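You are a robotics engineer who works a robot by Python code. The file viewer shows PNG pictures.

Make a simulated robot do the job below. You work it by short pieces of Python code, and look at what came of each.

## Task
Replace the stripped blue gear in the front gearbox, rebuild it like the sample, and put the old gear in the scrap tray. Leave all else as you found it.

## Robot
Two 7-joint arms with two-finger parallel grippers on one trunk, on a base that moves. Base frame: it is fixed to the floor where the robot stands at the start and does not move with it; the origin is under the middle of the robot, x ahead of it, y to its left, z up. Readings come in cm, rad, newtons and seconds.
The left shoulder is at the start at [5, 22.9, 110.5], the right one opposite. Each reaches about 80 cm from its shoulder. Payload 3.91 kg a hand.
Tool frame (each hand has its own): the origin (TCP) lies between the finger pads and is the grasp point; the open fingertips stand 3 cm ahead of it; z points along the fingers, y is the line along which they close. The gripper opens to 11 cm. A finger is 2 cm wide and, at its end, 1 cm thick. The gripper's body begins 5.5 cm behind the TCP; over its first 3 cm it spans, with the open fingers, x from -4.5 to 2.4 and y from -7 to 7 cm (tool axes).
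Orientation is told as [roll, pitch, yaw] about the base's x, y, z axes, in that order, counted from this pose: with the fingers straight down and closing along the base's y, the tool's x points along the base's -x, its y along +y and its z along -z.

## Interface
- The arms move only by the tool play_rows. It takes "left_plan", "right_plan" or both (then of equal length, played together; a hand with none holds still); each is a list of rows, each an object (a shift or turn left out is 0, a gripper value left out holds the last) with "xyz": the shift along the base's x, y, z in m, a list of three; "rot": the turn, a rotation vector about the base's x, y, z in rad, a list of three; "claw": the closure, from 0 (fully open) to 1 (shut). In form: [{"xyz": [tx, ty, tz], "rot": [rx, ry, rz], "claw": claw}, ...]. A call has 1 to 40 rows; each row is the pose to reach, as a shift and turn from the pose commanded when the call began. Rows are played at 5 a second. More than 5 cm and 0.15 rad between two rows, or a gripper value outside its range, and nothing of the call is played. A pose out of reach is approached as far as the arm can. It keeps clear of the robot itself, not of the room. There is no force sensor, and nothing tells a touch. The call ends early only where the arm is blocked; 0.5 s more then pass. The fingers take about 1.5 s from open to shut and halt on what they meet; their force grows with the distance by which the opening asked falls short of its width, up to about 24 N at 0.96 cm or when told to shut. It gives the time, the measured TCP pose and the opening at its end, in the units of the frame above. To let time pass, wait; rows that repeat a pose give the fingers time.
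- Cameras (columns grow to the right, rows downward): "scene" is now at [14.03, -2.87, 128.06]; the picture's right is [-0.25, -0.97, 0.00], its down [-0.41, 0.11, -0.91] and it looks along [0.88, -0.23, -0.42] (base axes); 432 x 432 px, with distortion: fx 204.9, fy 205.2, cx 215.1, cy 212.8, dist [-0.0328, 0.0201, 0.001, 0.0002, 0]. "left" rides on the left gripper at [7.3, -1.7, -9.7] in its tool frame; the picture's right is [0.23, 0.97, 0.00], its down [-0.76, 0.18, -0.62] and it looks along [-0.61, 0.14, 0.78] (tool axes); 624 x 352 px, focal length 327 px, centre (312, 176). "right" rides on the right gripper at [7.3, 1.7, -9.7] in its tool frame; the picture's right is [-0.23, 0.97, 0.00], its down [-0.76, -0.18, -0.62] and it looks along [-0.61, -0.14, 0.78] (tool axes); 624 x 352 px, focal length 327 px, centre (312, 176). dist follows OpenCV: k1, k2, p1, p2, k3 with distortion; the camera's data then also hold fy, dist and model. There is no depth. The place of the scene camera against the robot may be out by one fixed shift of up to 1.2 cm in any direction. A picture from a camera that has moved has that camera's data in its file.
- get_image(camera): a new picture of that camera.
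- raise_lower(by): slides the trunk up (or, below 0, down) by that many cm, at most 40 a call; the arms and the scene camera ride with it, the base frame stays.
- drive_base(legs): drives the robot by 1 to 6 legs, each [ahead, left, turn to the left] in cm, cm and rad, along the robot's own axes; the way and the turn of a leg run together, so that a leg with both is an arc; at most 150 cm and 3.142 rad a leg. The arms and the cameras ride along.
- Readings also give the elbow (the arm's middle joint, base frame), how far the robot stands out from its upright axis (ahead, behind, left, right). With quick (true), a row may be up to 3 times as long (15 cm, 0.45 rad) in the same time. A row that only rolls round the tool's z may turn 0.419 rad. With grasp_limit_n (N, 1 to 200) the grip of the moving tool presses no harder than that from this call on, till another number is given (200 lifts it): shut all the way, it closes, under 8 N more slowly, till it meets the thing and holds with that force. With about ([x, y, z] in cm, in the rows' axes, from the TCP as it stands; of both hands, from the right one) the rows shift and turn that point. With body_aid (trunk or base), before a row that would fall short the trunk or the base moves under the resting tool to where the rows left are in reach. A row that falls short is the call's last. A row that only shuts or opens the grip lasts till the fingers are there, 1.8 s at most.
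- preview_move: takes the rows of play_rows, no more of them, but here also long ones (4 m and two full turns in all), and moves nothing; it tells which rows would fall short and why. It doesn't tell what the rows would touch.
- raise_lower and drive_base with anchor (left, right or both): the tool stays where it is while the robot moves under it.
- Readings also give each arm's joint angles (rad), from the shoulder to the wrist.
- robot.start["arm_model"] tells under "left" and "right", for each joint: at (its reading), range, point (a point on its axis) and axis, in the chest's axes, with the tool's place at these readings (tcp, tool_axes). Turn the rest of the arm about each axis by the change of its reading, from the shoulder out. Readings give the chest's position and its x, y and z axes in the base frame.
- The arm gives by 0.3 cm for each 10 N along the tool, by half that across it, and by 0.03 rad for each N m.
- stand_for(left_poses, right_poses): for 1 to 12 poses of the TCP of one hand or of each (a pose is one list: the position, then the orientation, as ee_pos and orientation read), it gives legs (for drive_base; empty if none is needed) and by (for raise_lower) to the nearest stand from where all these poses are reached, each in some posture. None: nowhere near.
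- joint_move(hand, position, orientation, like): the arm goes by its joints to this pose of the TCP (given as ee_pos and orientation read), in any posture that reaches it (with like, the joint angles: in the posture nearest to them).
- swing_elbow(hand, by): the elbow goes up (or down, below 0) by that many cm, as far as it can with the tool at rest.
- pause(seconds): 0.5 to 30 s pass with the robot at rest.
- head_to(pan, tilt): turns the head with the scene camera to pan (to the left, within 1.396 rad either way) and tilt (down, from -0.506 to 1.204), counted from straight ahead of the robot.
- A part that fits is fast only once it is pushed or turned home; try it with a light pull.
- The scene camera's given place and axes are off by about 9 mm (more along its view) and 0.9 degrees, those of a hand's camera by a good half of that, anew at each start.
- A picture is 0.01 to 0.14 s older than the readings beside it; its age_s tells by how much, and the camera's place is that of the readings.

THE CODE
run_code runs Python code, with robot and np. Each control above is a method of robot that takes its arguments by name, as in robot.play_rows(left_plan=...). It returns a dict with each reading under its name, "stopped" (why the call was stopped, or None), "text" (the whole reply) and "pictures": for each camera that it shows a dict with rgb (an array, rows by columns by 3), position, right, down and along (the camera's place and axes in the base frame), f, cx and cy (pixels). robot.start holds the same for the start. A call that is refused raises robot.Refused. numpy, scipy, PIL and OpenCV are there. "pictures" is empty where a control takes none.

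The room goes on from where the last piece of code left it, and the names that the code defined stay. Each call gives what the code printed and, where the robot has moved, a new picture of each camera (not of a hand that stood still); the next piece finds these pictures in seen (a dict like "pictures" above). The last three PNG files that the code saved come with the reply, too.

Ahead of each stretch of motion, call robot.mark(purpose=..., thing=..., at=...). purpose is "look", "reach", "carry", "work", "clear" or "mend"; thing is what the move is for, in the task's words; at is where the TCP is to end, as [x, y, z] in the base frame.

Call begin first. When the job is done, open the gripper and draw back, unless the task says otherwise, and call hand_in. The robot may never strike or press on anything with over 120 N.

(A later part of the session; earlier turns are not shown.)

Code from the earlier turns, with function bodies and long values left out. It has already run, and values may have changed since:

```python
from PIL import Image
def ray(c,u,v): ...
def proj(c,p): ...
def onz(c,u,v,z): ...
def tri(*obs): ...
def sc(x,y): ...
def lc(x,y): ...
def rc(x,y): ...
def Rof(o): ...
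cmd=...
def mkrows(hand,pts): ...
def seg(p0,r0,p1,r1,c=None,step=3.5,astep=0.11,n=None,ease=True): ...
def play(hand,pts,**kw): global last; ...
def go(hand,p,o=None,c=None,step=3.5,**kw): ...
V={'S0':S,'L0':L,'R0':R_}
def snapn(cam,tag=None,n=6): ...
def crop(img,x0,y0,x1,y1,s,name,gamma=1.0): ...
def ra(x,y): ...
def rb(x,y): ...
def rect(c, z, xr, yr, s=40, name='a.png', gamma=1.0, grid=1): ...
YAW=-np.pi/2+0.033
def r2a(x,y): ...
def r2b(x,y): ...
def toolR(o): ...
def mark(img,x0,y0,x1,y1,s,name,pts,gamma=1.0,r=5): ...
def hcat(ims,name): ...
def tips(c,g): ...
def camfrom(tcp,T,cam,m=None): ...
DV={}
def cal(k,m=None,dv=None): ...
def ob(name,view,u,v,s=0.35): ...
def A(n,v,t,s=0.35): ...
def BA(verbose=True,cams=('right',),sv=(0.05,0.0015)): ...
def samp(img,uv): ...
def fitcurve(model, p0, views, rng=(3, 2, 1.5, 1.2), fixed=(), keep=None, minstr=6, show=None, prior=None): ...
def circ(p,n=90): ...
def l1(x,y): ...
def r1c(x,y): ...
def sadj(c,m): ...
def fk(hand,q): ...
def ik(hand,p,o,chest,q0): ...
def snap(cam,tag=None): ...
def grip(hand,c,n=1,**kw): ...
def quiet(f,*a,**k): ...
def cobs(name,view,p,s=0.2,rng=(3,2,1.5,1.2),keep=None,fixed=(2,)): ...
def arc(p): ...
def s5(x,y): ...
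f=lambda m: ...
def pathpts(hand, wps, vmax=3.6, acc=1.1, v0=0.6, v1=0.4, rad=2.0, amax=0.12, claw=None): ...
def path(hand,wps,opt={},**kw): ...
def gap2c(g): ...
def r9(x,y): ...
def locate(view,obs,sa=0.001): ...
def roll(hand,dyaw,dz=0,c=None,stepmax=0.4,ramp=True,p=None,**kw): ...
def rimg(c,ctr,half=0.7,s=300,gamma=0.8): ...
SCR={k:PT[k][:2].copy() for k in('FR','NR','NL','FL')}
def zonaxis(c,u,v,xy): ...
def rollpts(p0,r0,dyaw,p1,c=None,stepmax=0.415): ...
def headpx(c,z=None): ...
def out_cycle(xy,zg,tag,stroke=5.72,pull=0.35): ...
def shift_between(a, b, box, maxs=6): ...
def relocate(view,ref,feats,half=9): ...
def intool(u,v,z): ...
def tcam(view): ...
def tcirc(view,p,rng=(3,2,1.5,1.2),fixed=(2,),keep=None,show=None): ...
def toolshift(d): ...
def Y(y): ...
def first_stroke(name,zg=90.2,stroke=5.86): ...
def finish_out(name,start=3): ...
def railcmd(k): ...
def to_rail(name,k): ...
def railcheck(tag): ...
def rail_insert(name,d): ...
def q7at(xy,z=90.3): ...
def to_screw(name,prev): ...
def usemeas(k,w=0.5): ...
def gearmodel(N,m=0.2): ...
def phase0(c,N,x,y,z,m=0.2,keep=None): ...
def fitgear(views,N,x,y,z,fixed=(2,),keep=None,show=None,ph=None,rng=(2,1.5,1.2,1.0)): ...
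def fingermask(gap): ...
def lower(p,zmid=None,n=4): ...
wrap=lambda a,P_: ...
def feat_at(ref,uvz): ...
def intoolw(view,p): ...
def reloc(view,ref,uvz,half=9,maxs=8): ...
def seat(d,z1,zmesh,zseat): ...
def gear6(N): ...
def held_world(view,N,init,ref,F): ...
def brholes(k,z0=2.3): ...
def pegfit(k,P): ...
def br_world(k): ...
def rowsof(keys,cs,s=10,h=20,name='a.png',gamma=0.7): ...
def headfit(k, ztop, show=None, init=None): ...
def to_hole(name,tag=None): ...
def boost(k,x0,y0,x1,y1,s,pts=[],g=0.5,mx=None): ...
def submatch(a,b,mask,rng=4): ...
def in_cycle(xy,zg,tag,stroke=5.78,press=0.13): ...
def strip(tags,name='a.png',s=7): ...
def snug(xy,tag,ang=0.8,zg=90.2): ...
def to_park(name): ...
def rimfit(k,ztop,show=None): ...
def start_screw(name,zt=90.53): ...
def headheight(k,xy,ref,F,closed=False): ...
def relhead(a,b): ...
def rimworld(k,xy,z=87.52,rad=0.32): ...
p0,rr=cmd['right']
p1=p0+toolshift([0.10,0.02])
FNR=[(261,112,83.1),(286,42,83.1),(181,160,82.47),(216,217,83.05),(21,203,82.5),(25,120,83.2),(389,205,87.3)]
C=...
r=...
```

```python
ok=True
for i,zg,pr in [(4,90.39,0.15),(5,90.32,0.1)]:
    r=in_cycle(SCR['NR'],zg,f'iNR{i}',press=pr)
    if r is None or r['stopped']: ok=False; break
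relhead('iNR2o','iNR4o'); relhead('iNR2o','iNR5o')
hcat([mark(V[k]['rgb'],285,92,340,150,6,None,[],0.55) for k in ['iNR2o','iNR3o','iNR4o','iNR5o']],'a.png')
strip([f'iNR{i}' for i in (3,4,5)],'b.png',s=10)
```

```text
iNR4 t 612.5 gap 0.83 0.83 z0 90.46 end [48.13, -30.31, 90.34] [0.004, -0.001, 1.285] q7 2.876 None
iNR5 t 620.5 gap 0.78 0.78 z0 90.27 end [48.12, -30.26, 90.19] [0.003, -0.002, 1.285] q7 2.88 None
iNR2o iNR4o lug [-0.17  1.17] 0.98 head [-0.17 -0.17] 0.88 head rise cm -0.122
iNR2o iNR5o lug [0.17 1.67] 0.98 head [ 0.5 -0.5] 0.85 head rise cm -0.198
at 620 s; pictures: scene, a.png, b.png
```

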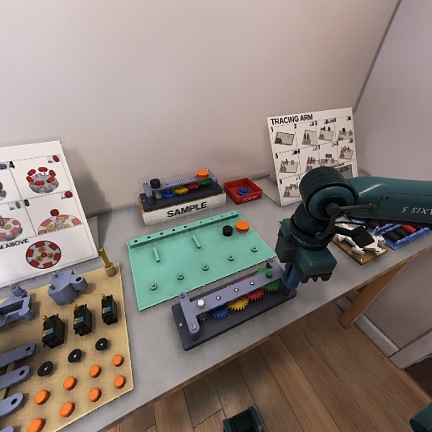

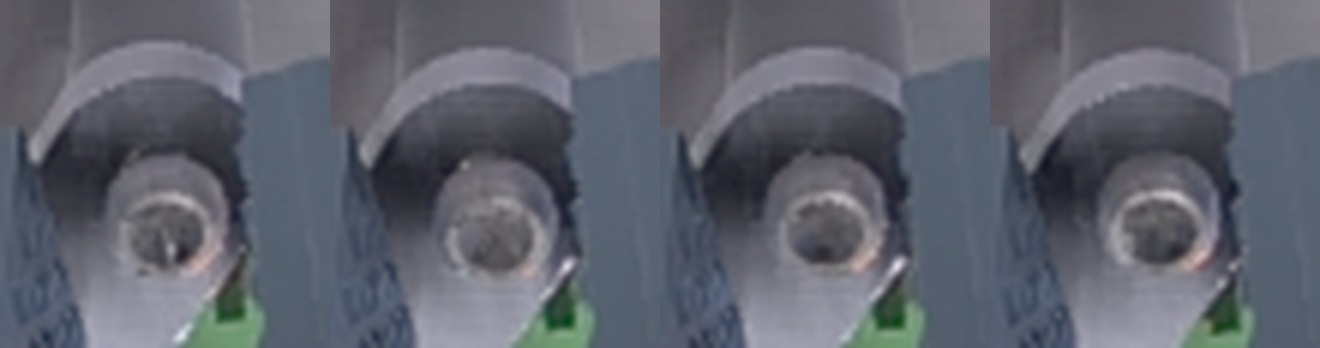

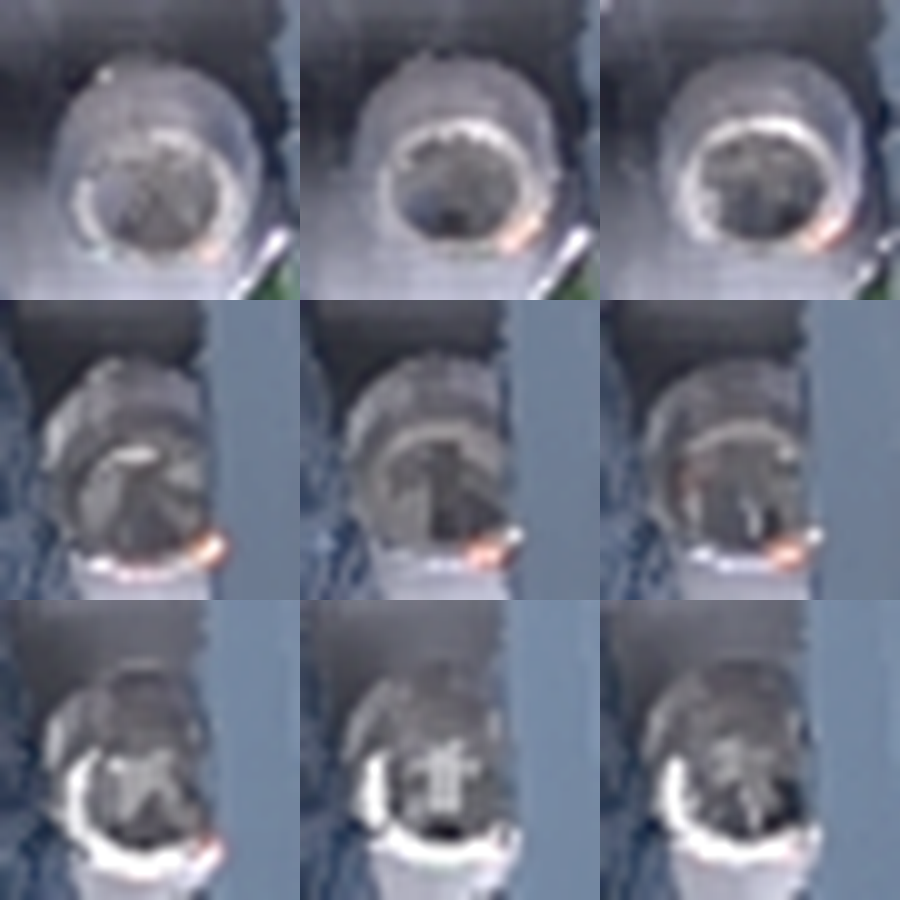

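```python
r=in_cycle(SCR['NR'],90.25,'iNR6',press=0.08)
relhead('iNR2o','iNR6o')
strip([f'iNR{i}' for i in (5,6)],'b.png',s=10)
if r is not None and not r['stopped']: snug(SCR['NR'],'sNR')
hcat([mark(V[k]['rgb'],285,92,340,150,8,None,[],0.55) for k in ['NR1o','sNR0','sNR1']],'c.png')
```

```text
iNR6 t 628.7 gap 0.81 0.78 z0 90.33 end [48.19, -30.16, 90.32] [0.001, -0.005, 1.282] q7 2.878 None
iNR2o iNR6o lug [0.5  3.83] 0.98 head [0.67 1.17] 0.79 head rise cm -0.243
[48.31, -30.48, 90.21] 0.76 0.76
at 633 s; pictures: scene, right, b.png, a.png, c.png
```

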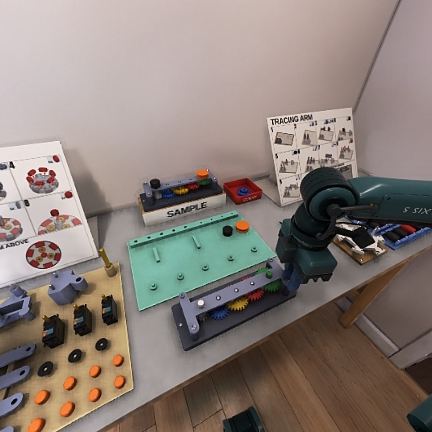

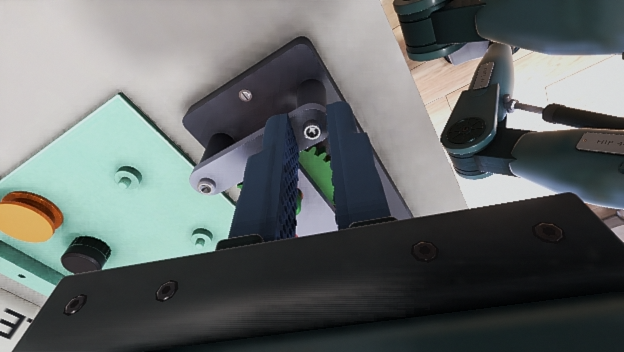

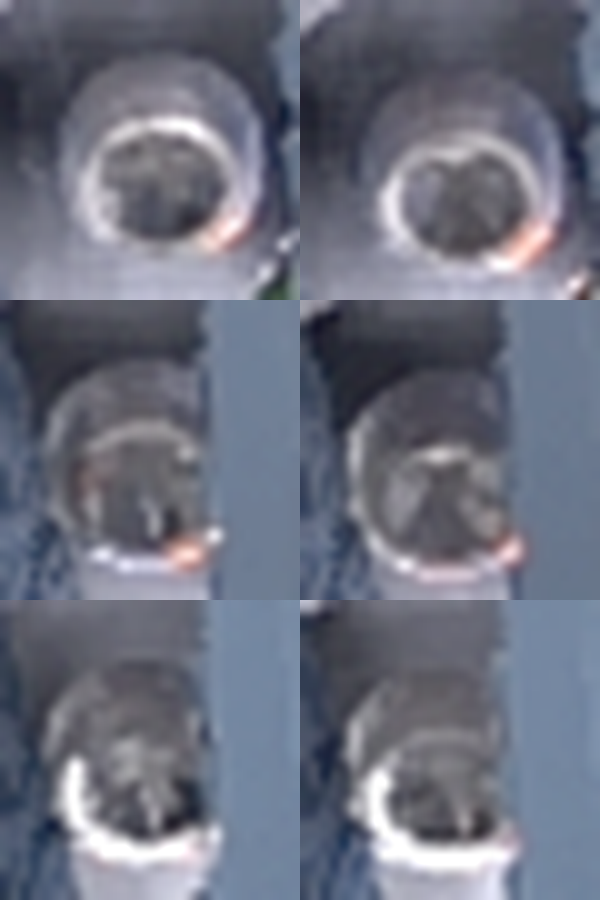

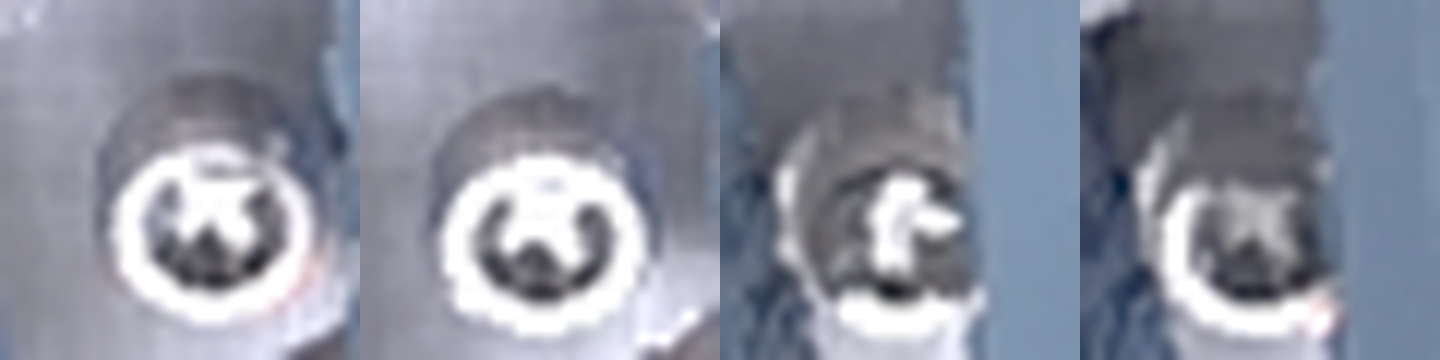

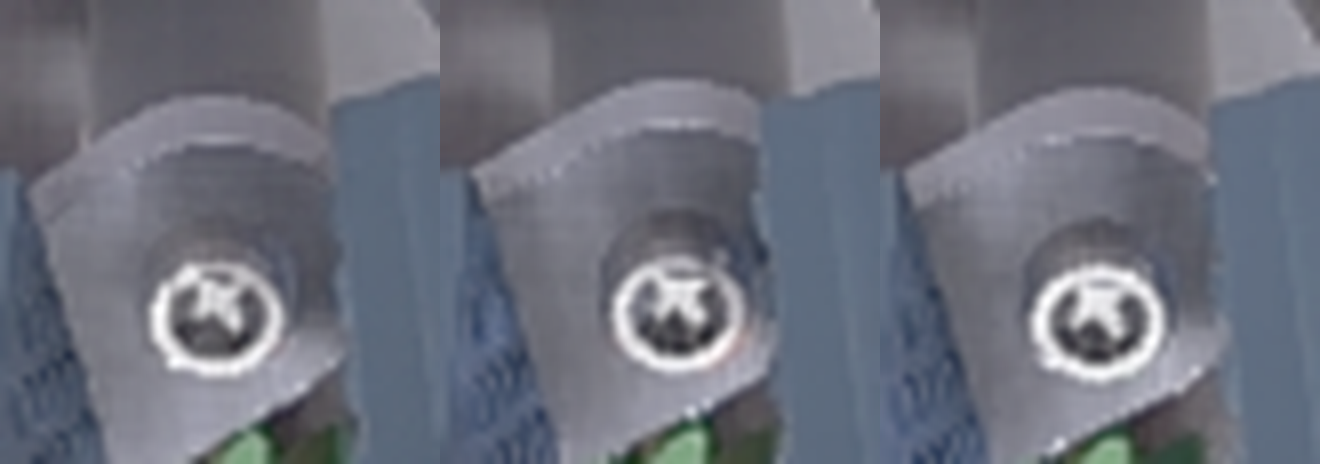

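```python
for k in ['NR1o','sNR0','sNR1']: usemeas(k)
hcat([Image.fromarray(V[k]['rgb']) for k in ['NR1o','sNR1']],'a.png')
Cs=cal('sNR1'); Cr=cal('NR1o')
F=[(*proj(Cr,[onz(Cs,u,v,z)])[0],z) for u,v,z in [(246,95,83.1),(302,41,83.1),(121,96,82.47),(202,238,83.05),(188,118,83.1)]]
print('ref',rimworld('NR1o',SCR['NR']))
for k in ['sNR0','sNR1']:
    C=quiet(reloc,k,'NR1o',F,half=10); print(k,DV[k].round(3),rimworld(k,SCR['NR']),rimworld(k,SCR['FR']), C['T'][:,0].round(2))
for k in ['R4','R5','R6','R7','R8','R9','R10','R11','R12','R13','R14']: print(k,V[k]['tcp'].round(2),V[k]['ori'].round(3),V[k].get('meas'))
def grid(keys,name,n=2):
    rows=[np.hstack([V[k]['rgb'] for k in keys[i:i+n]]) for i in range(0,len(keys),n)]; Image.fromarray(np.vstack(rows)).save(name)
grid(['R4','R5','R6','R7','R8','R9'],'b.png'); grid(['R10','R11','R12','R13','R14','R15'],'c.png')
```

```text
ref [  1.115  48.238 -30.184]
sNR0 [ 0.068  0.049  0.046  0.     0.    -0.   ] [  1.062  48.228 -30.134] [  0.398  54.646 -29.956] [-0.28 -0.96 -0.  ]
sNR1 [-0.084  0.122  0.105  0.     0.    -0.001] [  1.287  48.218 -30.154] [  0.421  54.636 -29.956] [-0.28 -0.96 -0.  ]
R4 [ 51.34 -27.27  90.3 ] [ 0.     0.    -1.538] None
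R5 [ 51.32 -27.39  90.3 ] [ 1.00e-03  0.00e+00 -1.54e+00] [ 51.31 -27.51  90.3 ]
R6 [ 51.34 -27.26  93.27] [ 1.00e-03  0.00e+00 -1.54e+00] [ 51.35 -27.26  93.24]
R7 [ 70.96 -32.29  85.55] [-1.00e-03  0.00e+00 -1.54e+00] [ 70.96 -32.29  85.55]
R8 [ 71.29 -32.34  85.51] [ 0.003  0.    -1.537] [ 71.29 -32.34  85.51]
R9 [ 50.8  -11.76  94.03] [ 1.000e-03 -1.000e-03 -1.537e+00] [ 50.79 -11.82  94.06]
R10 [ 50.86 -11.73  90.34] [ 1.000e-03 -1.000e-03 -1.537e+00] [ 50.86 -11.8   90.37]
R11 [ 50.85 -11.73  90.32] [ 1.000e-03 -1.000e-03 -1.537e+00] [ 50.85 -11.8   90.35]
R12 [ 50.82 -11.69  93.56] [ 1.000e-03 -1.000e-03 -1.537e+00] [ 50.79 -11.72  93.61]
R13 [ 71.06 -27.15  85.59] [ 1.000e-03 -1.000e-03 -1.537e+00] [ 71.06 -27.15  85.59]
R14 [ 71.01 -27.45  85.49] [ 1.000e-03  1.000e-03 -1.538e+00] [ 71.01 -27.45  85.49]
at 633 s; pictures: a.png, b.png, c.png
```

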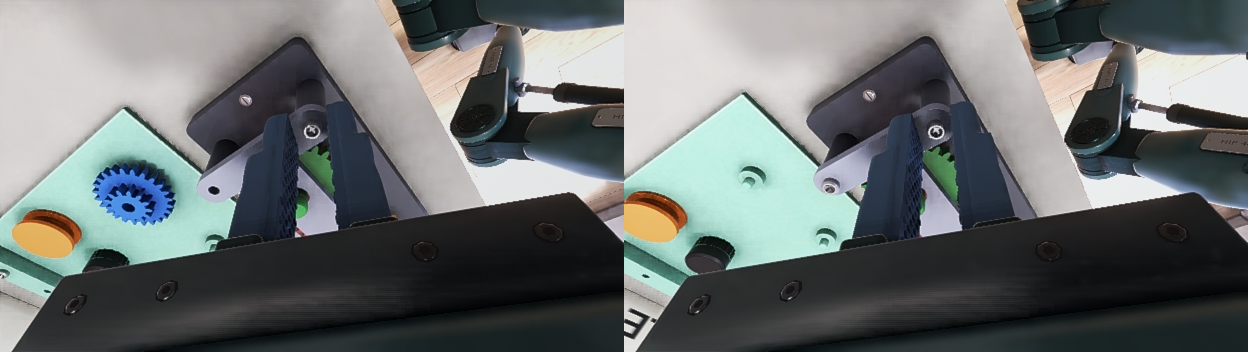

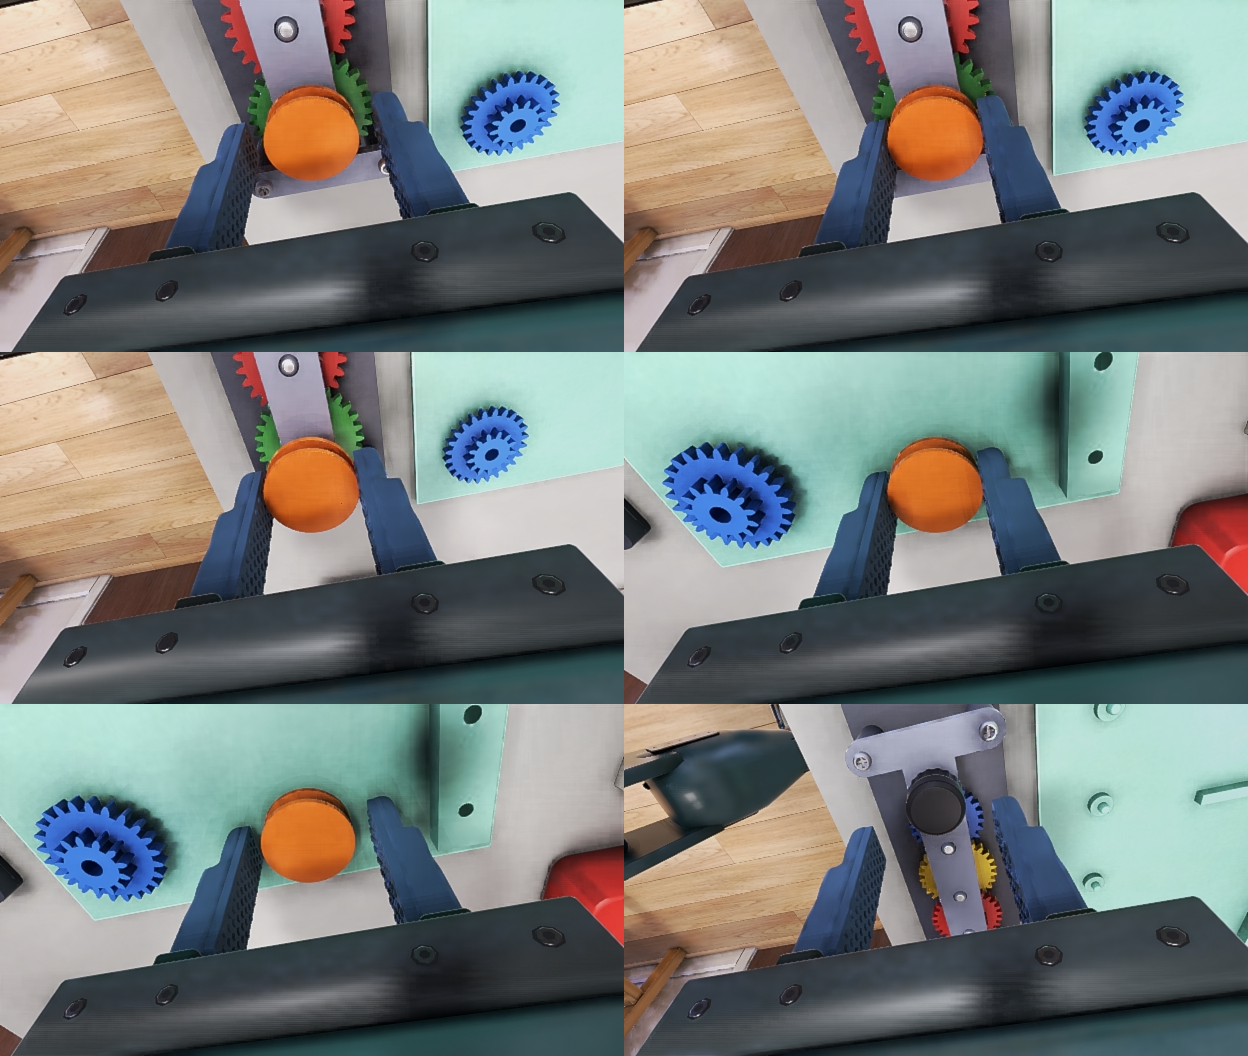

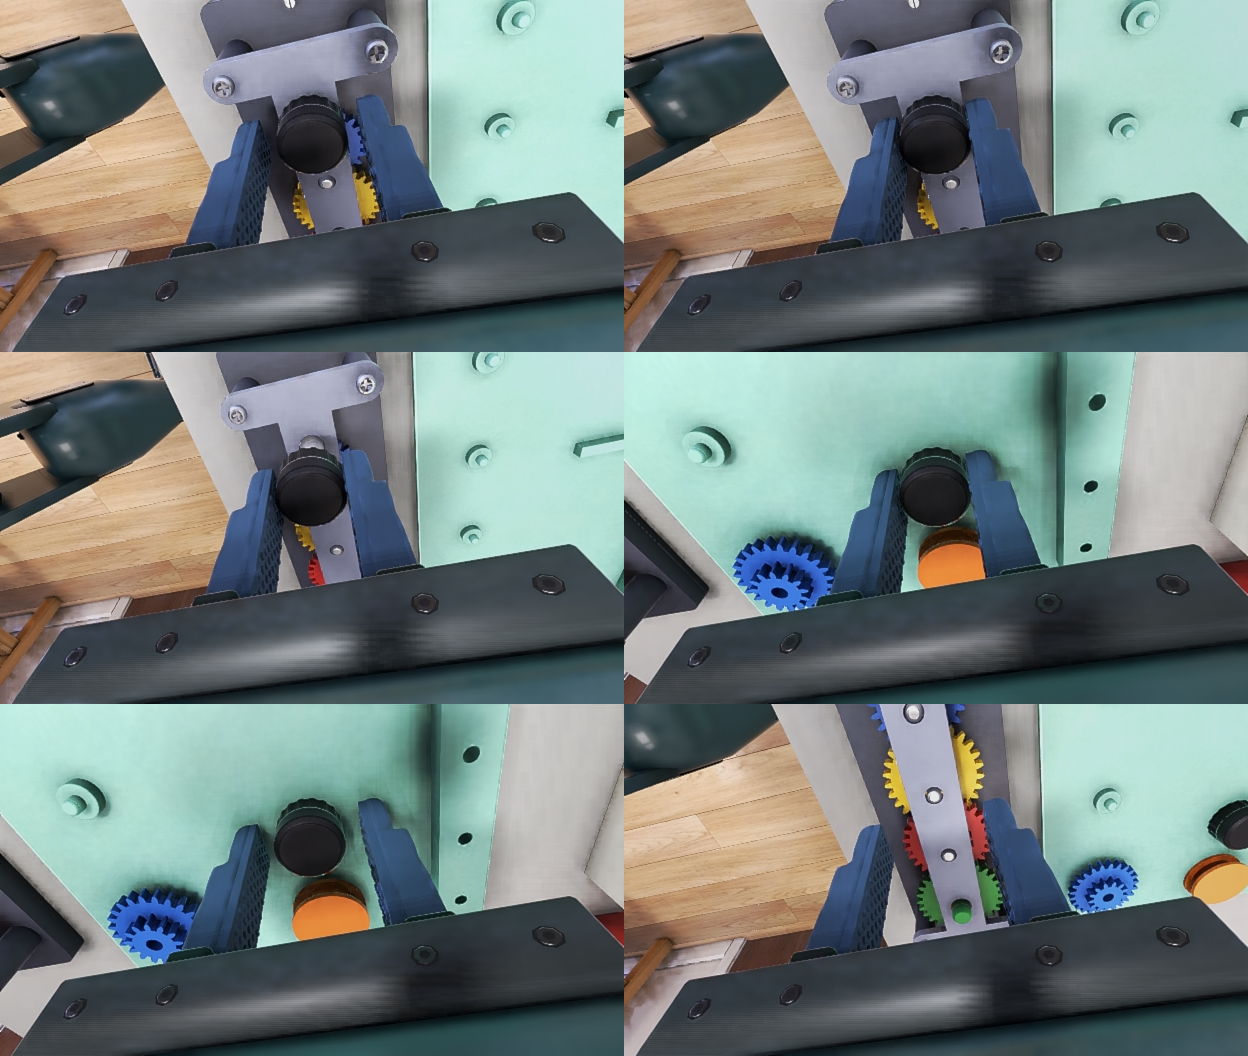

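```python
for k in ['R4','R5','R6','R7','R8']:
    a=quiet(fitcurve,lambda p:circ(p,72),[0,0,1.55,2.0],[tcam(k)],fixed=(2,),rng=(6,3,2,1.2),keep=lambda i,X,uv:X[:,0]<0.6) ; print(k,'wheel in tool',a.round(3))
for k in ['R5','R6','R7']:
    a=quiet(fitcurve,lambda p:circ(p,72),[0,0,1.55,2.0],[tcam(k)],fixed=(3,),rng=(6,3,2,1.2),show='a.png' if k=='R5' else None) ; print(k,'wheel in tool r=2',a.round(3))
for k in ['R10','R11','R12','R13','R14']:
    a=quiet(fitcurve,lambda p:circ(p,72),[0,0,1.0,1.42],[tcam(k)],fixed=(2,),rng=(5,3,2,1.2),keep=lambda i,X,uv:X[:,0]<0.0,minstr=3) ; print(k,'knob in tool',a.round(3))
for k in ['FRp','FRq','NRq']:
    usemeas(k); C=cal(k)
    w=quiet(fitcurve,lambda p:circ(p,72),[71.1,-32.35,83.95,2.0],[C],fixed=(2,),rng=(8,4,2,1.2),keep=lambda i,X,uv:(uv[:,0]<228))
    n=quiet(fitcurve,lambda p:circ(p,72),[71.0,-27.3,84.5,1.42],[C],fixed=(2,),rng=(6,3,2,1.2),keep=lambda i,X,uv:(X[:,1]<-27.0)&(X[:,0]<71.5),minstr=3)
    print(k,w.round(2),n.round(2))
```

```text
R4 wheel in tool [ 0.097 -0.007  1.55   2.006]
R5 wheel in tool [ 0.09  -0.005  1.55   2.   ]
R6 wheel in tool [ 0.089 -0.002  1.55   1.997]
R7 wheel in tool [ 0.087 -0.007  1.55   1.995]
R8 wheel in tool [ 0.221 -0.116  1.55   1.975]
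R5 wheel in tool r=2 [ 0.111 -0.     1.525  2.   ]
R6 wheel in tool r=2 [0.327 0.052 1.281 2.   ]
R7 wheel in tool r=2 [ 0.119 -0.007  1.522  2.   ]
R10 knob in tool [0.307 0.094 1.    1.399]
R11 knob in tool [0.338 0.048 1.    1.439]
R12 knob in tool [0.325 0.052 1.    1.437]
R13 knob in tool [0.347 0.046 1.    1.433]
R14 knob in tool [0.456 0.007 1.    1.433]
FRp [ 71.15 -32.12  83.95   1.98] [ 71.21 -27.1   84.5    1.45]
FRq [ 71.15 -32.11  83.95   1.98] [ 71.23 -27.09  84.5    1.44]
NRq [ 71.19 -32.05  83.95   1.98] [ 71.2  -27.01  84.5    1.38]
at 633 s; pictures: a.png
```

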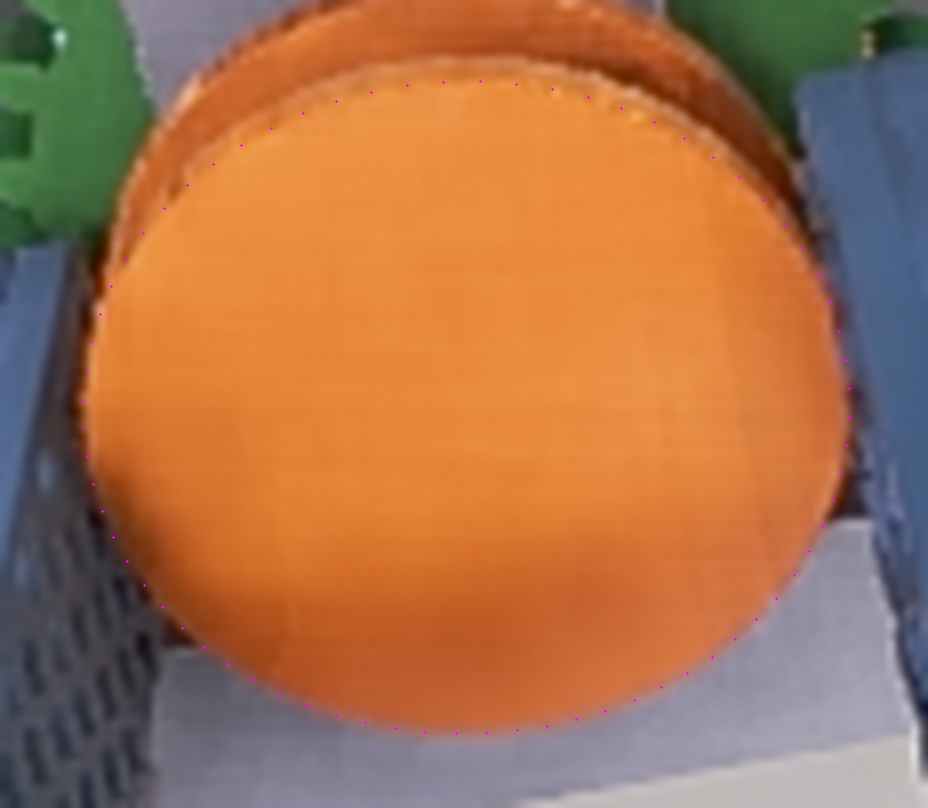

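```python
p,rr=cmd['right']; y0=rr.as_euler('xyz')[2]
while y0>YAW: y0-=2*np.pi
h=np.array([71.13,-32.22,85.45]); a=np.array([p[0],p[1],93.6]); t=np.array([h[0],h[1],91.0])
robot.mark(purpose='reach',thing='orange wheel of the gearbox',at=h.round(2).tolist())
r=path('right',[a,(a+(t-a)*0.3+[0,0,1.0],Y(y0+(YAW-y0)*0.3)),(a+(t-a)*0.62+[0,0,1.4],Y(y0+(YAW-y0)*0.72)),(t,Y(YAW)),[h[0],h[1],87.6]],rad=[1.5,3,3,2.0],v0=0.3,amax=0.22,claw=lambda f:gap2c(1.6+3.8*min(1,max(0,(f-0.15)/0.5))),opt=dict(quick=True))
snapn('right','W0',8); usemeas('W0')
def wheelfit(k,z0,init=(0.09,0),show=None):
    return quiet(fitcurve,lambda p:circ(p,72),[*init,z0,2.0],[tcam(k)],fixed=(2,3),rng=(4,3,2,1.2),keep=lambda i,X,uv:X[:,0]<0.9,show=show)
a=wheelfit('W0',87.65-83.92,show='a.png'); print(a)
```

```text
right t 637.1 pos [71.12, -32.33, 87.53] ori [-0.002, 0.001, -1.535] gap 5.42 stopped None | cmd [ 71.13 -32.22  87.6 ]
[ 0.04062899 -0.1106869   3.73        2.        ]
at 637 s; pictures: scene, right, a.png
```

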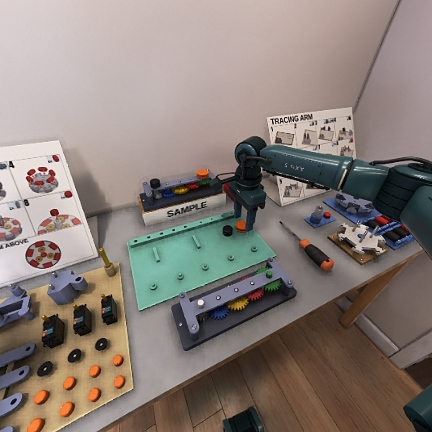

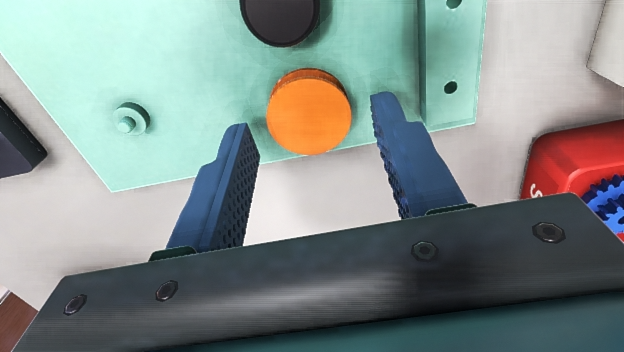

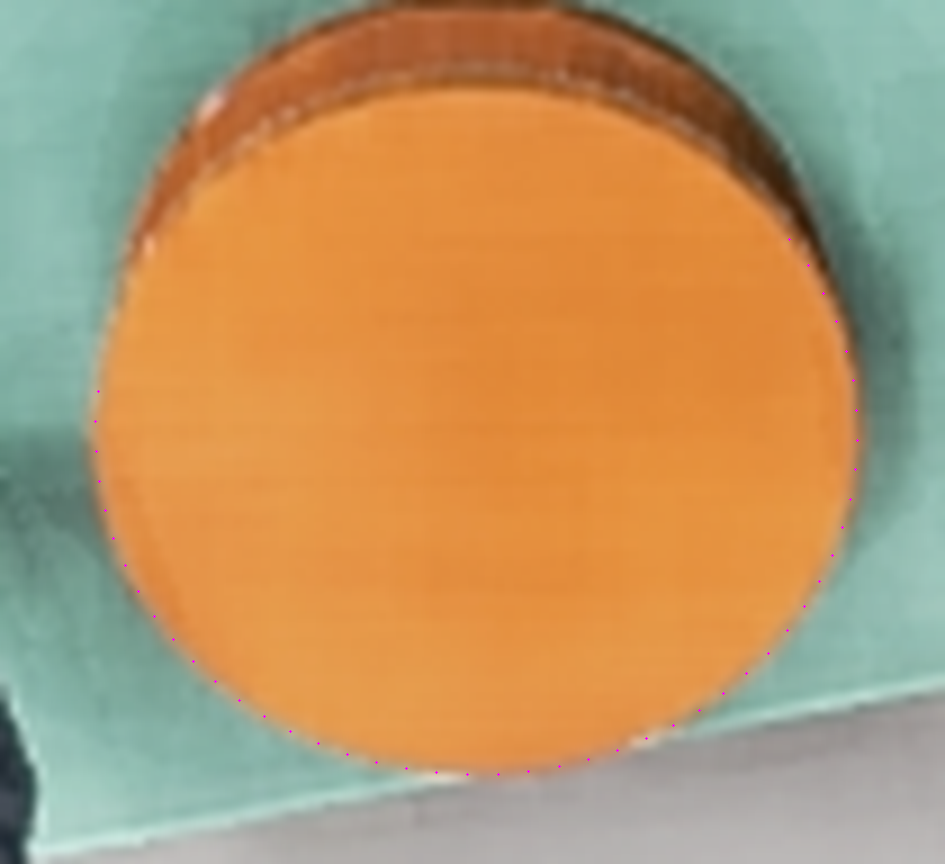

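```python
p=cmd['right'][0]+toolshift([0.04,-0.08]); p[2]=85.58
p0,rr=cmd['right']; r=play('right',[(q,r_,gap2c(5.4-0.9*k/4)) for k,(q,r_,_) in enumerate(seg(p0,rr,p,rr,n=4),1)])
r=grip('right',1.0); snapn('right','W1',8); usemeas('W1')
def discfit(k,init,keep=None,show=None,minstr=6):
    # gripped disc: centred between the fingers (y=0); fit x and z
    return quiet(fitcurve,lambda p:circ(p,72),init,[tcam(k)],fixed=(1,),rng=(4,3,2,1.2),keep=keep,show=show,minstr=minstr)
kw_=lambda i,X,uv:X[:,0]<0.7
for k in ['R5','R6','R7','W1']: print(k,discfit(k,[0.09,0,1.55,2.0],kw_).round(3),wheelfit(k,1.55).round(3))
```

```text
right t 638.6 pos [71.09, -32.18, 85.69] ori [0.005, -0.006, -1.535] gap 4.49 stopped None | cmd [ 71.05 -32.18  85.58]
right t 639.5 pos [71.08, -32.17, 85.7] ori [0.005, -0.005, -1.535] gap 3.9 stopped None | cmd [ 71.05 -32.18  85.58]
R5 [0.113 0.    1.515 1.995] [ 0.09  -0.005  1.55   2.   ]
R6 [0.101 0.    1.539 1.999] [ 0.093 -0.002  1.55   2.   ]
R7 [0.118 0.    1.505 1.99 ] [ 0.094 -0.006  1.55   2.   ]
W1 [0.051 0.    1.693 1.978] [0.196 0.012 1.55  2.   ]
at 640 s; pictures: scene, right
```

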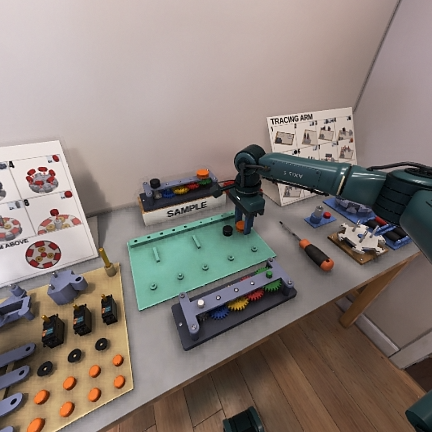

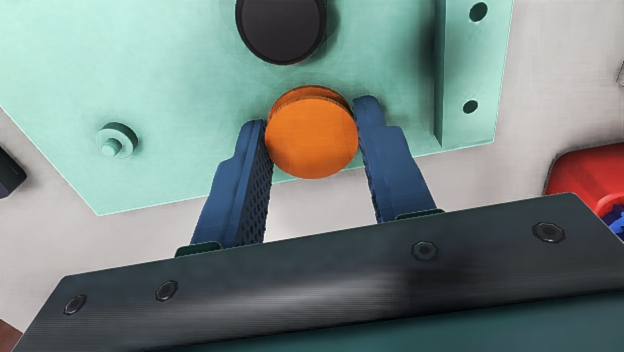

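```python
def hubfit(k,xy,r_=0.5,z=88.4,show=None):
    return quiet(fitcurve,lambda p:circ(p,48),[*xy,z,r_],[cal(k)],fixed=(2,),rng=(3,2,1.2),show=show,minstr=3)[[0,1,3]].round(3)
def feat_delta(view,ref,P,half=12):
    cr=cal(ref); cv_=cal(view); p=np.array(P,float); pr=proj(cv_,p)[0]; z=p[2]
    x,y=np.round(pr).astype(int); us,vs=np.meshgrid(np.arange(x-half,x+half)+.5,np.arange(y-half,y+half)+.5)
    D=cv_['along']+((us-312)/327.3)[...,None]*cv_['right']+((vs-176)/327.3)[...,None]*cv_['down']
    W=cv_['position']+D*((z-cv_['position'][2])/D[...,2])[...,None]
    patch=samp(cr['rgb'],proj(cr,W.reshape(-1,3))).reshape(2*half,2*half,3).clip(0,255).astype(np.uint8)
    A_=V[view]['rgb'].copy(); A_[y-half:y+half,x-half:x+half]=patch
    d,q=shift_between(A_,V[view]['rgb'],(x-half,y-half,x+half,y+half),5)
    return (onz(cv_,*(pr+d),z)-p).round(3),round(q,2)
C=reloc('sFR1','R24',[(343,31,83.1),(199,43,82.47),(41,233,83.72),(274,72,83.1)],half=10)
print('green hub',feat_delta('sFR1','R24',[51.33,-27.2,88.4]),hubfit('R24',[51.33,-27.2]),hubfit('sFR1',[51.33,-27.2]))
print('red tip',feat_delta('sFR1','R24',[51.19,-22.98,87.35],7),'FR',feat_delta('sFR1','R24',[*SCR['FR'],87.52],8))
for k in ['sFL0','sFL1']: print('grey hub',feat_delta(k,'FL1o',[50.85,-11.6,88.4],16),hubfit(k,[50.85,-11.6]),hubfit('FL1o',[50.85,-11.6]))
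hcat([rimg(cal(k),[51.33,-27.2,88.4],1.3,130) for k in ['R24','sFR1']]+[rimg(cal(k),[50.85,-11.6,88.4],1.3,130) for k in ['FL1o','sFL1']],'a.png')
CW=cal('R5'); WW=CW['tcp']+CW['T']@[0.11,0,1.52]; print('wheel home (R5 frame)',WW, 'red hole in R5',quiet(fitcurve,lambda p:circ(p,48),[51.19,-23.0,87.15,0.47],[CW],fixed=(2,),rng=(4,2,1.2)).round(3))
```

```text
(343, 31) [1.17 0.  ] 0.98   (199, 43) [ 1.33 -0.33] 0.99   (41, 233) [ 0.67 -0.67] 0.99   (274, 72) [ 1.17 -0.17] 0.99
sFR1 offset [ 0.045 -0.033  0.033 -0.    -0.     0.001] cost 0.8
green hub (array([ 0.018, -0.013,  0.   ]), np.float32(0.98)) [ 51.312 -27.299   0.508] [ 51.318 -27.312   0.51 ]
red tip (array([ 0.01 , -0.021,  0.   ]), np.float32(0.98)) FR (array([-0.011, -0.003,  0.   ]), np.float32(0.81))
grey hub (array([-0.027, -0.032,  0.   ]), np.float32(0.77)) [ 50.843 -11.606   0.543] [ 50.891 -11.579   0.555]
grey hub (array([-0.02 , -0.039,  0.   ]), np.float32(0.87)) [ 50.852 -11.619   0.54 ] [ 50.891 -11.579   0.555]
wheel home (R5 frame) [ 51.32313222 -27.28000536  88.78000076] red hole in R5 [ 51.216 -23.084  87.15    0.474]
at 640 s; pictures: a.png
```

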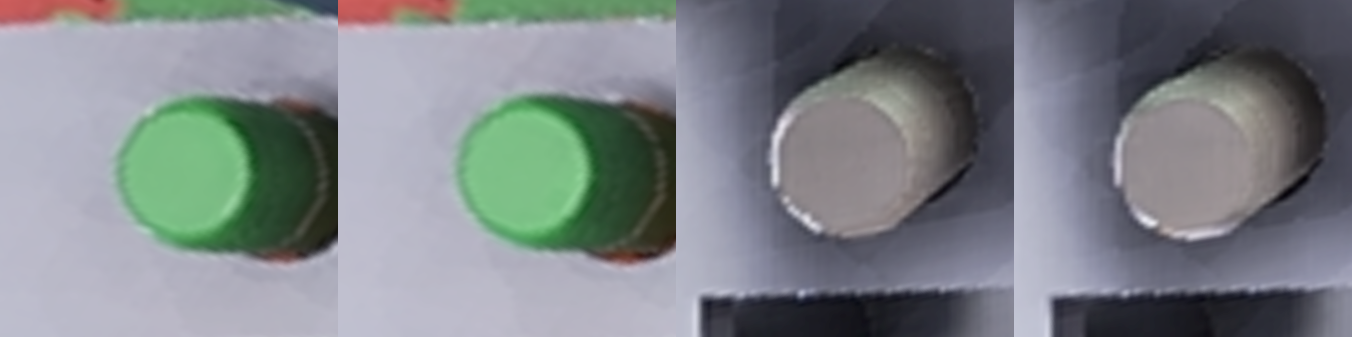

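```python
p0,rr=cmd['right']
robot.mark(purpose='carry',thing='orange wheel onto the green hub',at=[51.33,-27.25,90.4])
r=path('right',[[p0[0],p0[1],92.8],[51.33,-27.22,93.4],[51.33,-27.22,92.0]],rad=[4.0,1.2],v0=0.3)
snapn('right','W2',10); usemeas('W2')
FW=[(286,30,87.35),(430,174,82.47),(245,20,85.7)]
def wheel_world(k,F=None):
    a=discfit(k,[0.06,0,1.69,2.0],kw_); b=wheelfit(k,1.69,(0.06,0))
    C=reloc(k,'R5',F or FW[:2],half=9); W=C['tcp']+C['T']@b[:3]; print('inhand',a.round(3),b.round(3),'wheel - home',(W-WW).round(3)); return W
W=wheel_world('W2')
grid(['R6','W2'],'a.png')
```

```text
right t 642.1 pos [51.4, -27.29, 92.15] ori [-0.002, -0.003, -1.533] gap 3.9 stopped None | cmd [ 51.33 -27.22  92.  ]
   (286, 30) [-0.67 -0.5 ] 0.91   (430, 174) [ 0.67 -0.5 ] 0.96
W2 offset [ 0.003 -0.04  -0.054 -0.     0.    -0.001] cost 2.5
inhand [0.051 0.    1.701 1.984] [0.079 0.003 1.69  2.   ] wheel - home [0.042 0.058 1.551]
at 642 s; pictures: scene, right, a.png
```

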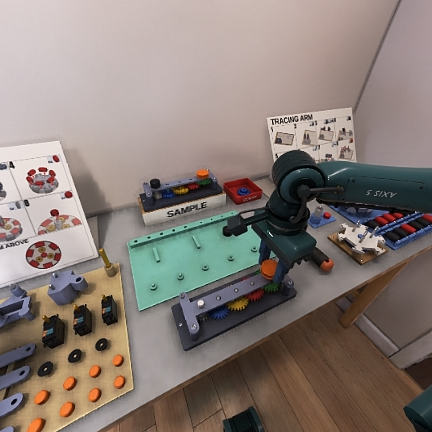

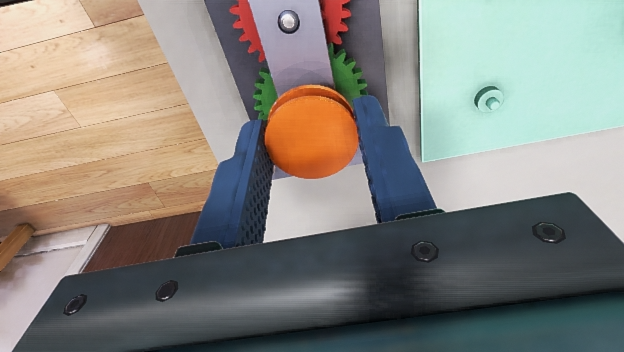

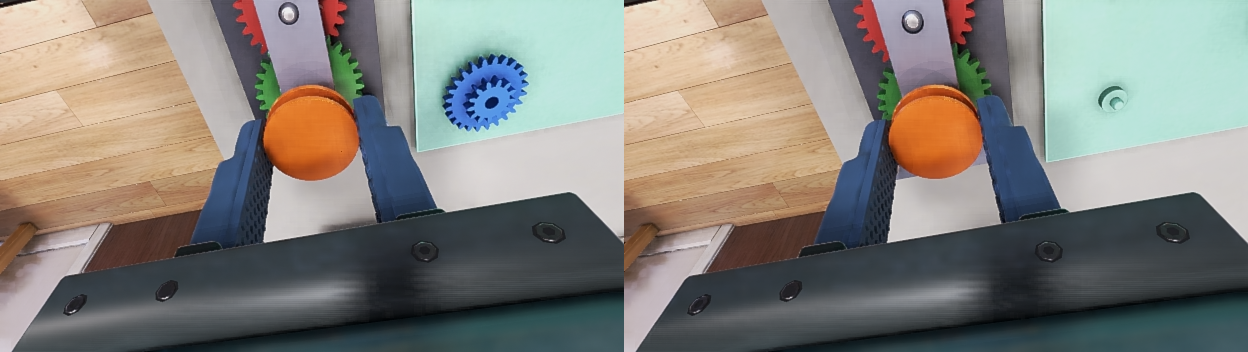

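```python
p1=cmd['right'][0]+[-0.02,-0.04,-0.95]
r=lower(p1,zmid=91.75,n=3); snapn('right','W3',10); usemeas('W3'); W=wheel_world('W3')
```

```text
right t 643.2 pos [51.35, -27.3, 91.09] ori [-0.002, -0.005, -1.533] gap 3.9 stopped None | cmd [ 51.31 -27.26  91.05]
   (286, 30) [-1.  -2.5] 0.92   (430, 174) [ 0.67 -0.67] 0.98
W3 offset [ 0.    -0.123 -0.104 -0.     0.    -0.   ] cost 0.5
inhand [0.057 0.    1.693 1.98 ] [ 8.30e-02 -1.00e-03  1.69e+00  2.00e+00] wheel - home [-0.    -0.049  0.495]
at 643 s; pictures: scene, right
```

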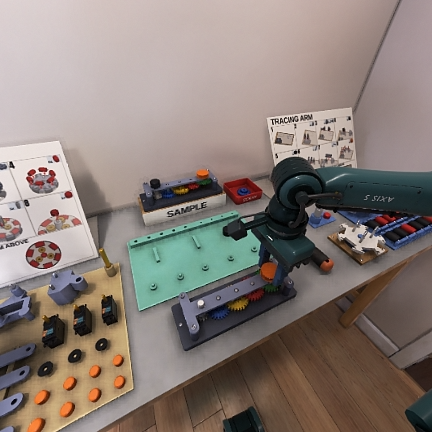

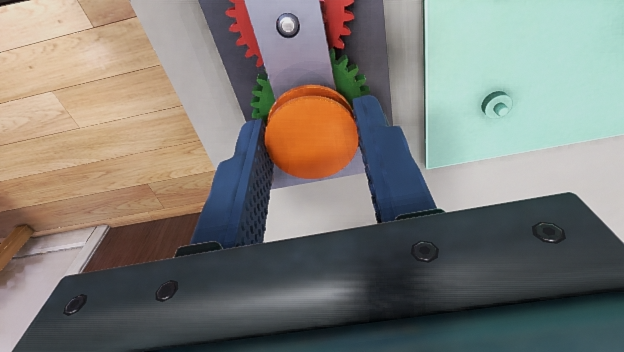

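```python
p0,rr=cmd['right']; p1=p0+[0,0.02,-0.95]
robot.mark(purpose='work',thing='orange wheel, press it home on its hub',at=p1.round(2).tolist())
r=play('right',seg(p0,rr,p1,rr,n=5,ease=False)); snapn('right','W4',10); usemeas('W4',1.0); W=wheel_world('W4')
hcat([mark(V[k]['rgb'],240,0,440,200,3,None,[],0.8) for k in ['R5','W4']],'a.png')
```

```text
right t 644.4 pos [51.27, -27.33, 90.5] ori [0.004, -0.003, -1.535] gap 3.9 stopped None | cmd [ 51.31 -27.24  90.1 ]
   (286, 30) [-2.  -0.5] 0.98   (430, 174) [-0.33 -0.83] 0.97
W4 offset [ 0.057 -0.035  0.006 -0.     0.    -0.001] cost 2.6
inhand [0.044 0.    1.711 1.984] [0.08  0.004 1.69  2.   ] wheel - home [ 0.012 -0.011  0.036]
at 644 s; pictures: scene, right, a.png
```

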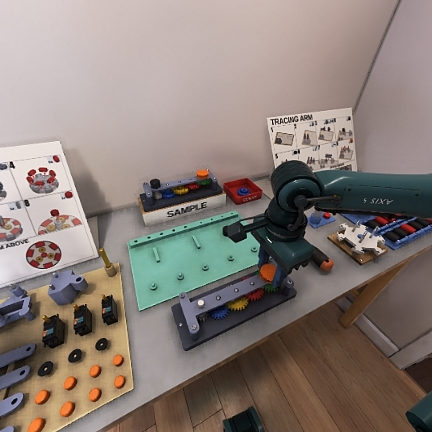

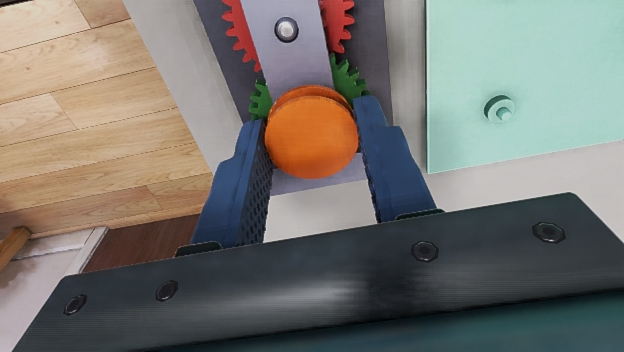

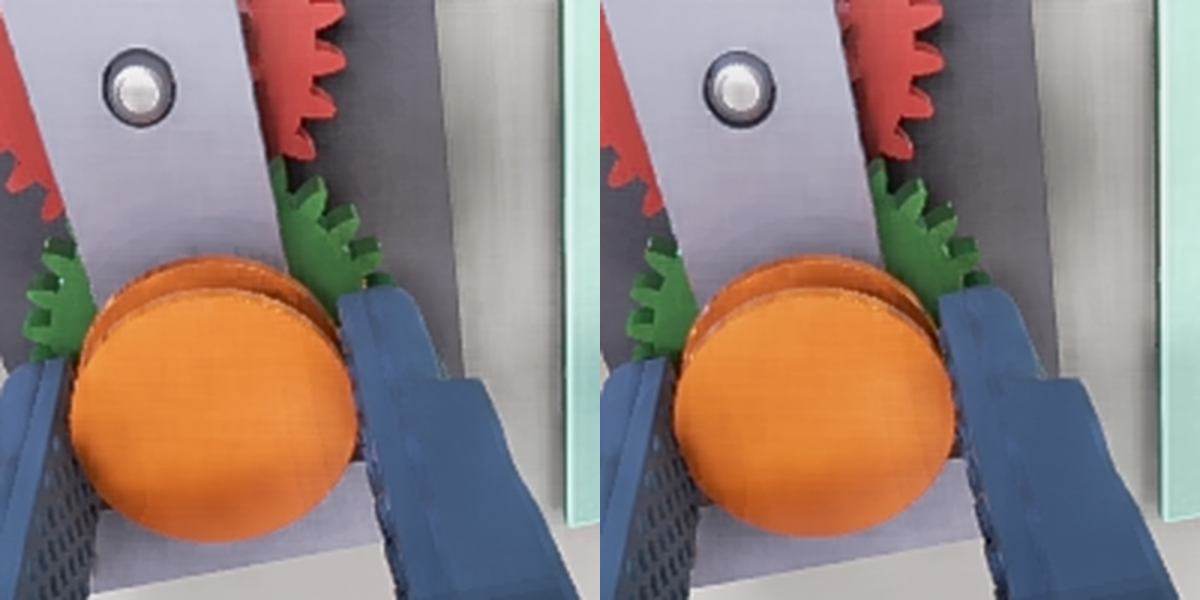

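```python
p0,rr=cmd['right']; p1=p0+[0,0,-0.3]
r=play('right',seg(p0,rr,p1,rr,n=2,ease=False)); snapn('right','W5',10); usemeas('W5',1.0); W=wheel_world('W5')
p2=p0.copy(); p2[2]=90.42
r=play('right',seg(p1,rr,p2,rr,n=2,ease=False),grasp_limit_n=2.0); snapn('right','W6',10); usemeas('W6'); W=wheel_world('W6')
```

```text
right t 645.0 pos [51.27, -27.32, 90.5] ori [0.004, -0.003, -1.535] gap 3.9 stopped None | cmd [ 51.31 -27.24  89.8 ]
   (286, 30) [-2.17 -0.33] 0.97   (430, 174) [-0.83 -2.  ] 0.95
W5 offset [ 0.072  0.     0.151 -0.001  0.    -0.002] cost 7.1
inhand [0.051 0.    1.698 1.982] [0.078 0.003 1.69  2.   ] wheel - home [0.026 0.033 0.18 ]
right t 645.7 pos [51.36, -27.38, 90.47] ori [0.004, -0.005, -1.535] gap 3.98 stopped None | cmd [ 51.31 -27.24  90.42]
   (286, 30) [-1.   -0.83] 0.98   (430, 174) [ 0. -6.] 0.89
W6 offset [ 0.021  0.06   0.493 -0.002  0.001 -0.005] cost 56.9
inhand [0.027 0.    1.603 1.995] [-0.038 -0.01   1.69   2.   ] wheel - home [ 0.029 -0.019  0.469]
at 646 s; pictures: scene
```

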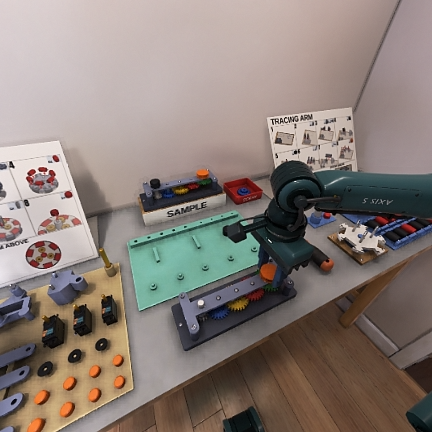

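```python
def rawshift(a,b,boxes):
    print(a,b,[(n,*(lambda d,q:(d.round(2).tolist(),round(float(q),2)))(*shift_between(V[a]['rgb'],V[b]['rgb'],bx,7))) for n,bx in boxes.items()])
BX={'red':(272,15,302,45),'peg':(480,90,520,128),'corner':(418,160,442,184),'wheel':(280,160,345,186)}
for k in ['W5','W6']: rawshift('W4',k,BX)
hcat([mark(V[k]['rgb'],240,0,450,200,2,None,[],0.8) for k in ['W4','W5','W6']],'a.png')
```

```text
W4 W5 [('red', [0.0, 0.17], 0.99), ('peg', [-0.17, -0.17], 0.99), ('corner', [-0.33, -0.33], 0.99), ('wheel', [0.0, 0.0], 1.0)]
W4 W6 [('red', [-0.5, 0.67], 0.98), ('peg', [0.0, 0.17], 1.0), ('corner', [-0.33, -3.67], 0.95), ('wheel', [-1.17, 0.83], 0.98)]
at 646 s; pictures: a.png
```

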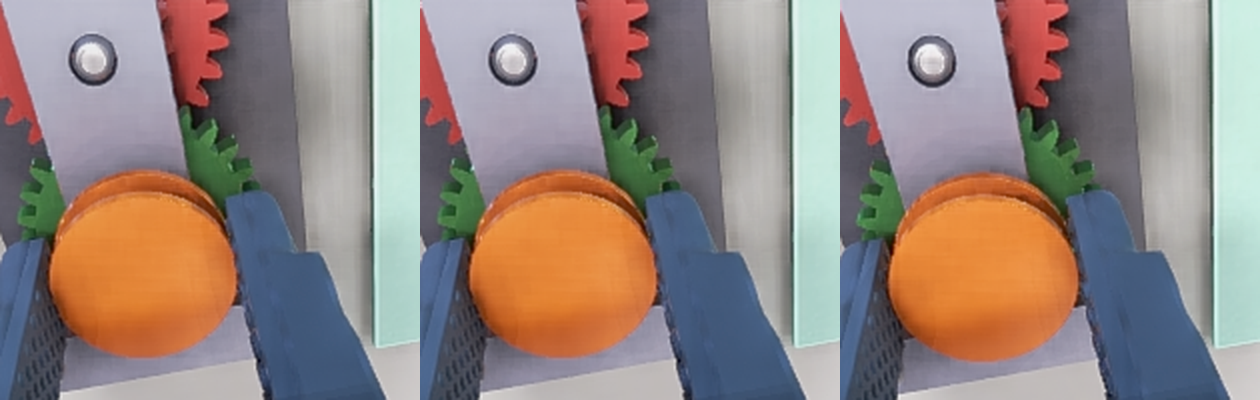

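```python
p0,rr=cmd['right']; p1=p0+[0,0,0.55]
robot.mark(purpose='work',thing='orange wheel, light pull to check it holds',at=p1.round(2).tolist())
r=play('right',seg(p0,rr,p1,rr,n=3,ease=False)); snapn('right','W7',10); usemeas('W7')
rawshift('W6','W7',BX)
print(quiet(fitcurve,lambda p:circ(p,72),[0.05,0,2.0,1.99],[tcam('W7')],fixed=(3,),rng=(7,4,3,2,1.2),keep=kw_).round(3))
hcat([mark(V[k]['rgb'],240,0,450,200,3,None,[],0.8) for k in ['W6','W7']],'a.png')
```

```text
right t 646.7 pos [51.44, -27.26, 91.09] ori [0.005, -0.003, -1.535] gap 3.98 stopped None | cmd [ 51.31 -27.24  90.97]
W6 W7 [('red', [0.67, -3.83], 0.95), ('peg', [-4.17, -4.0], 0.98), ('corner', [-2.17, -4.17], 0.99), ('wheel', [-0.17, -5.33], 0.92)]
[0.071 0.003 2.108 1.99 ]
at 647 s; pictures: scene, right, a.png
```

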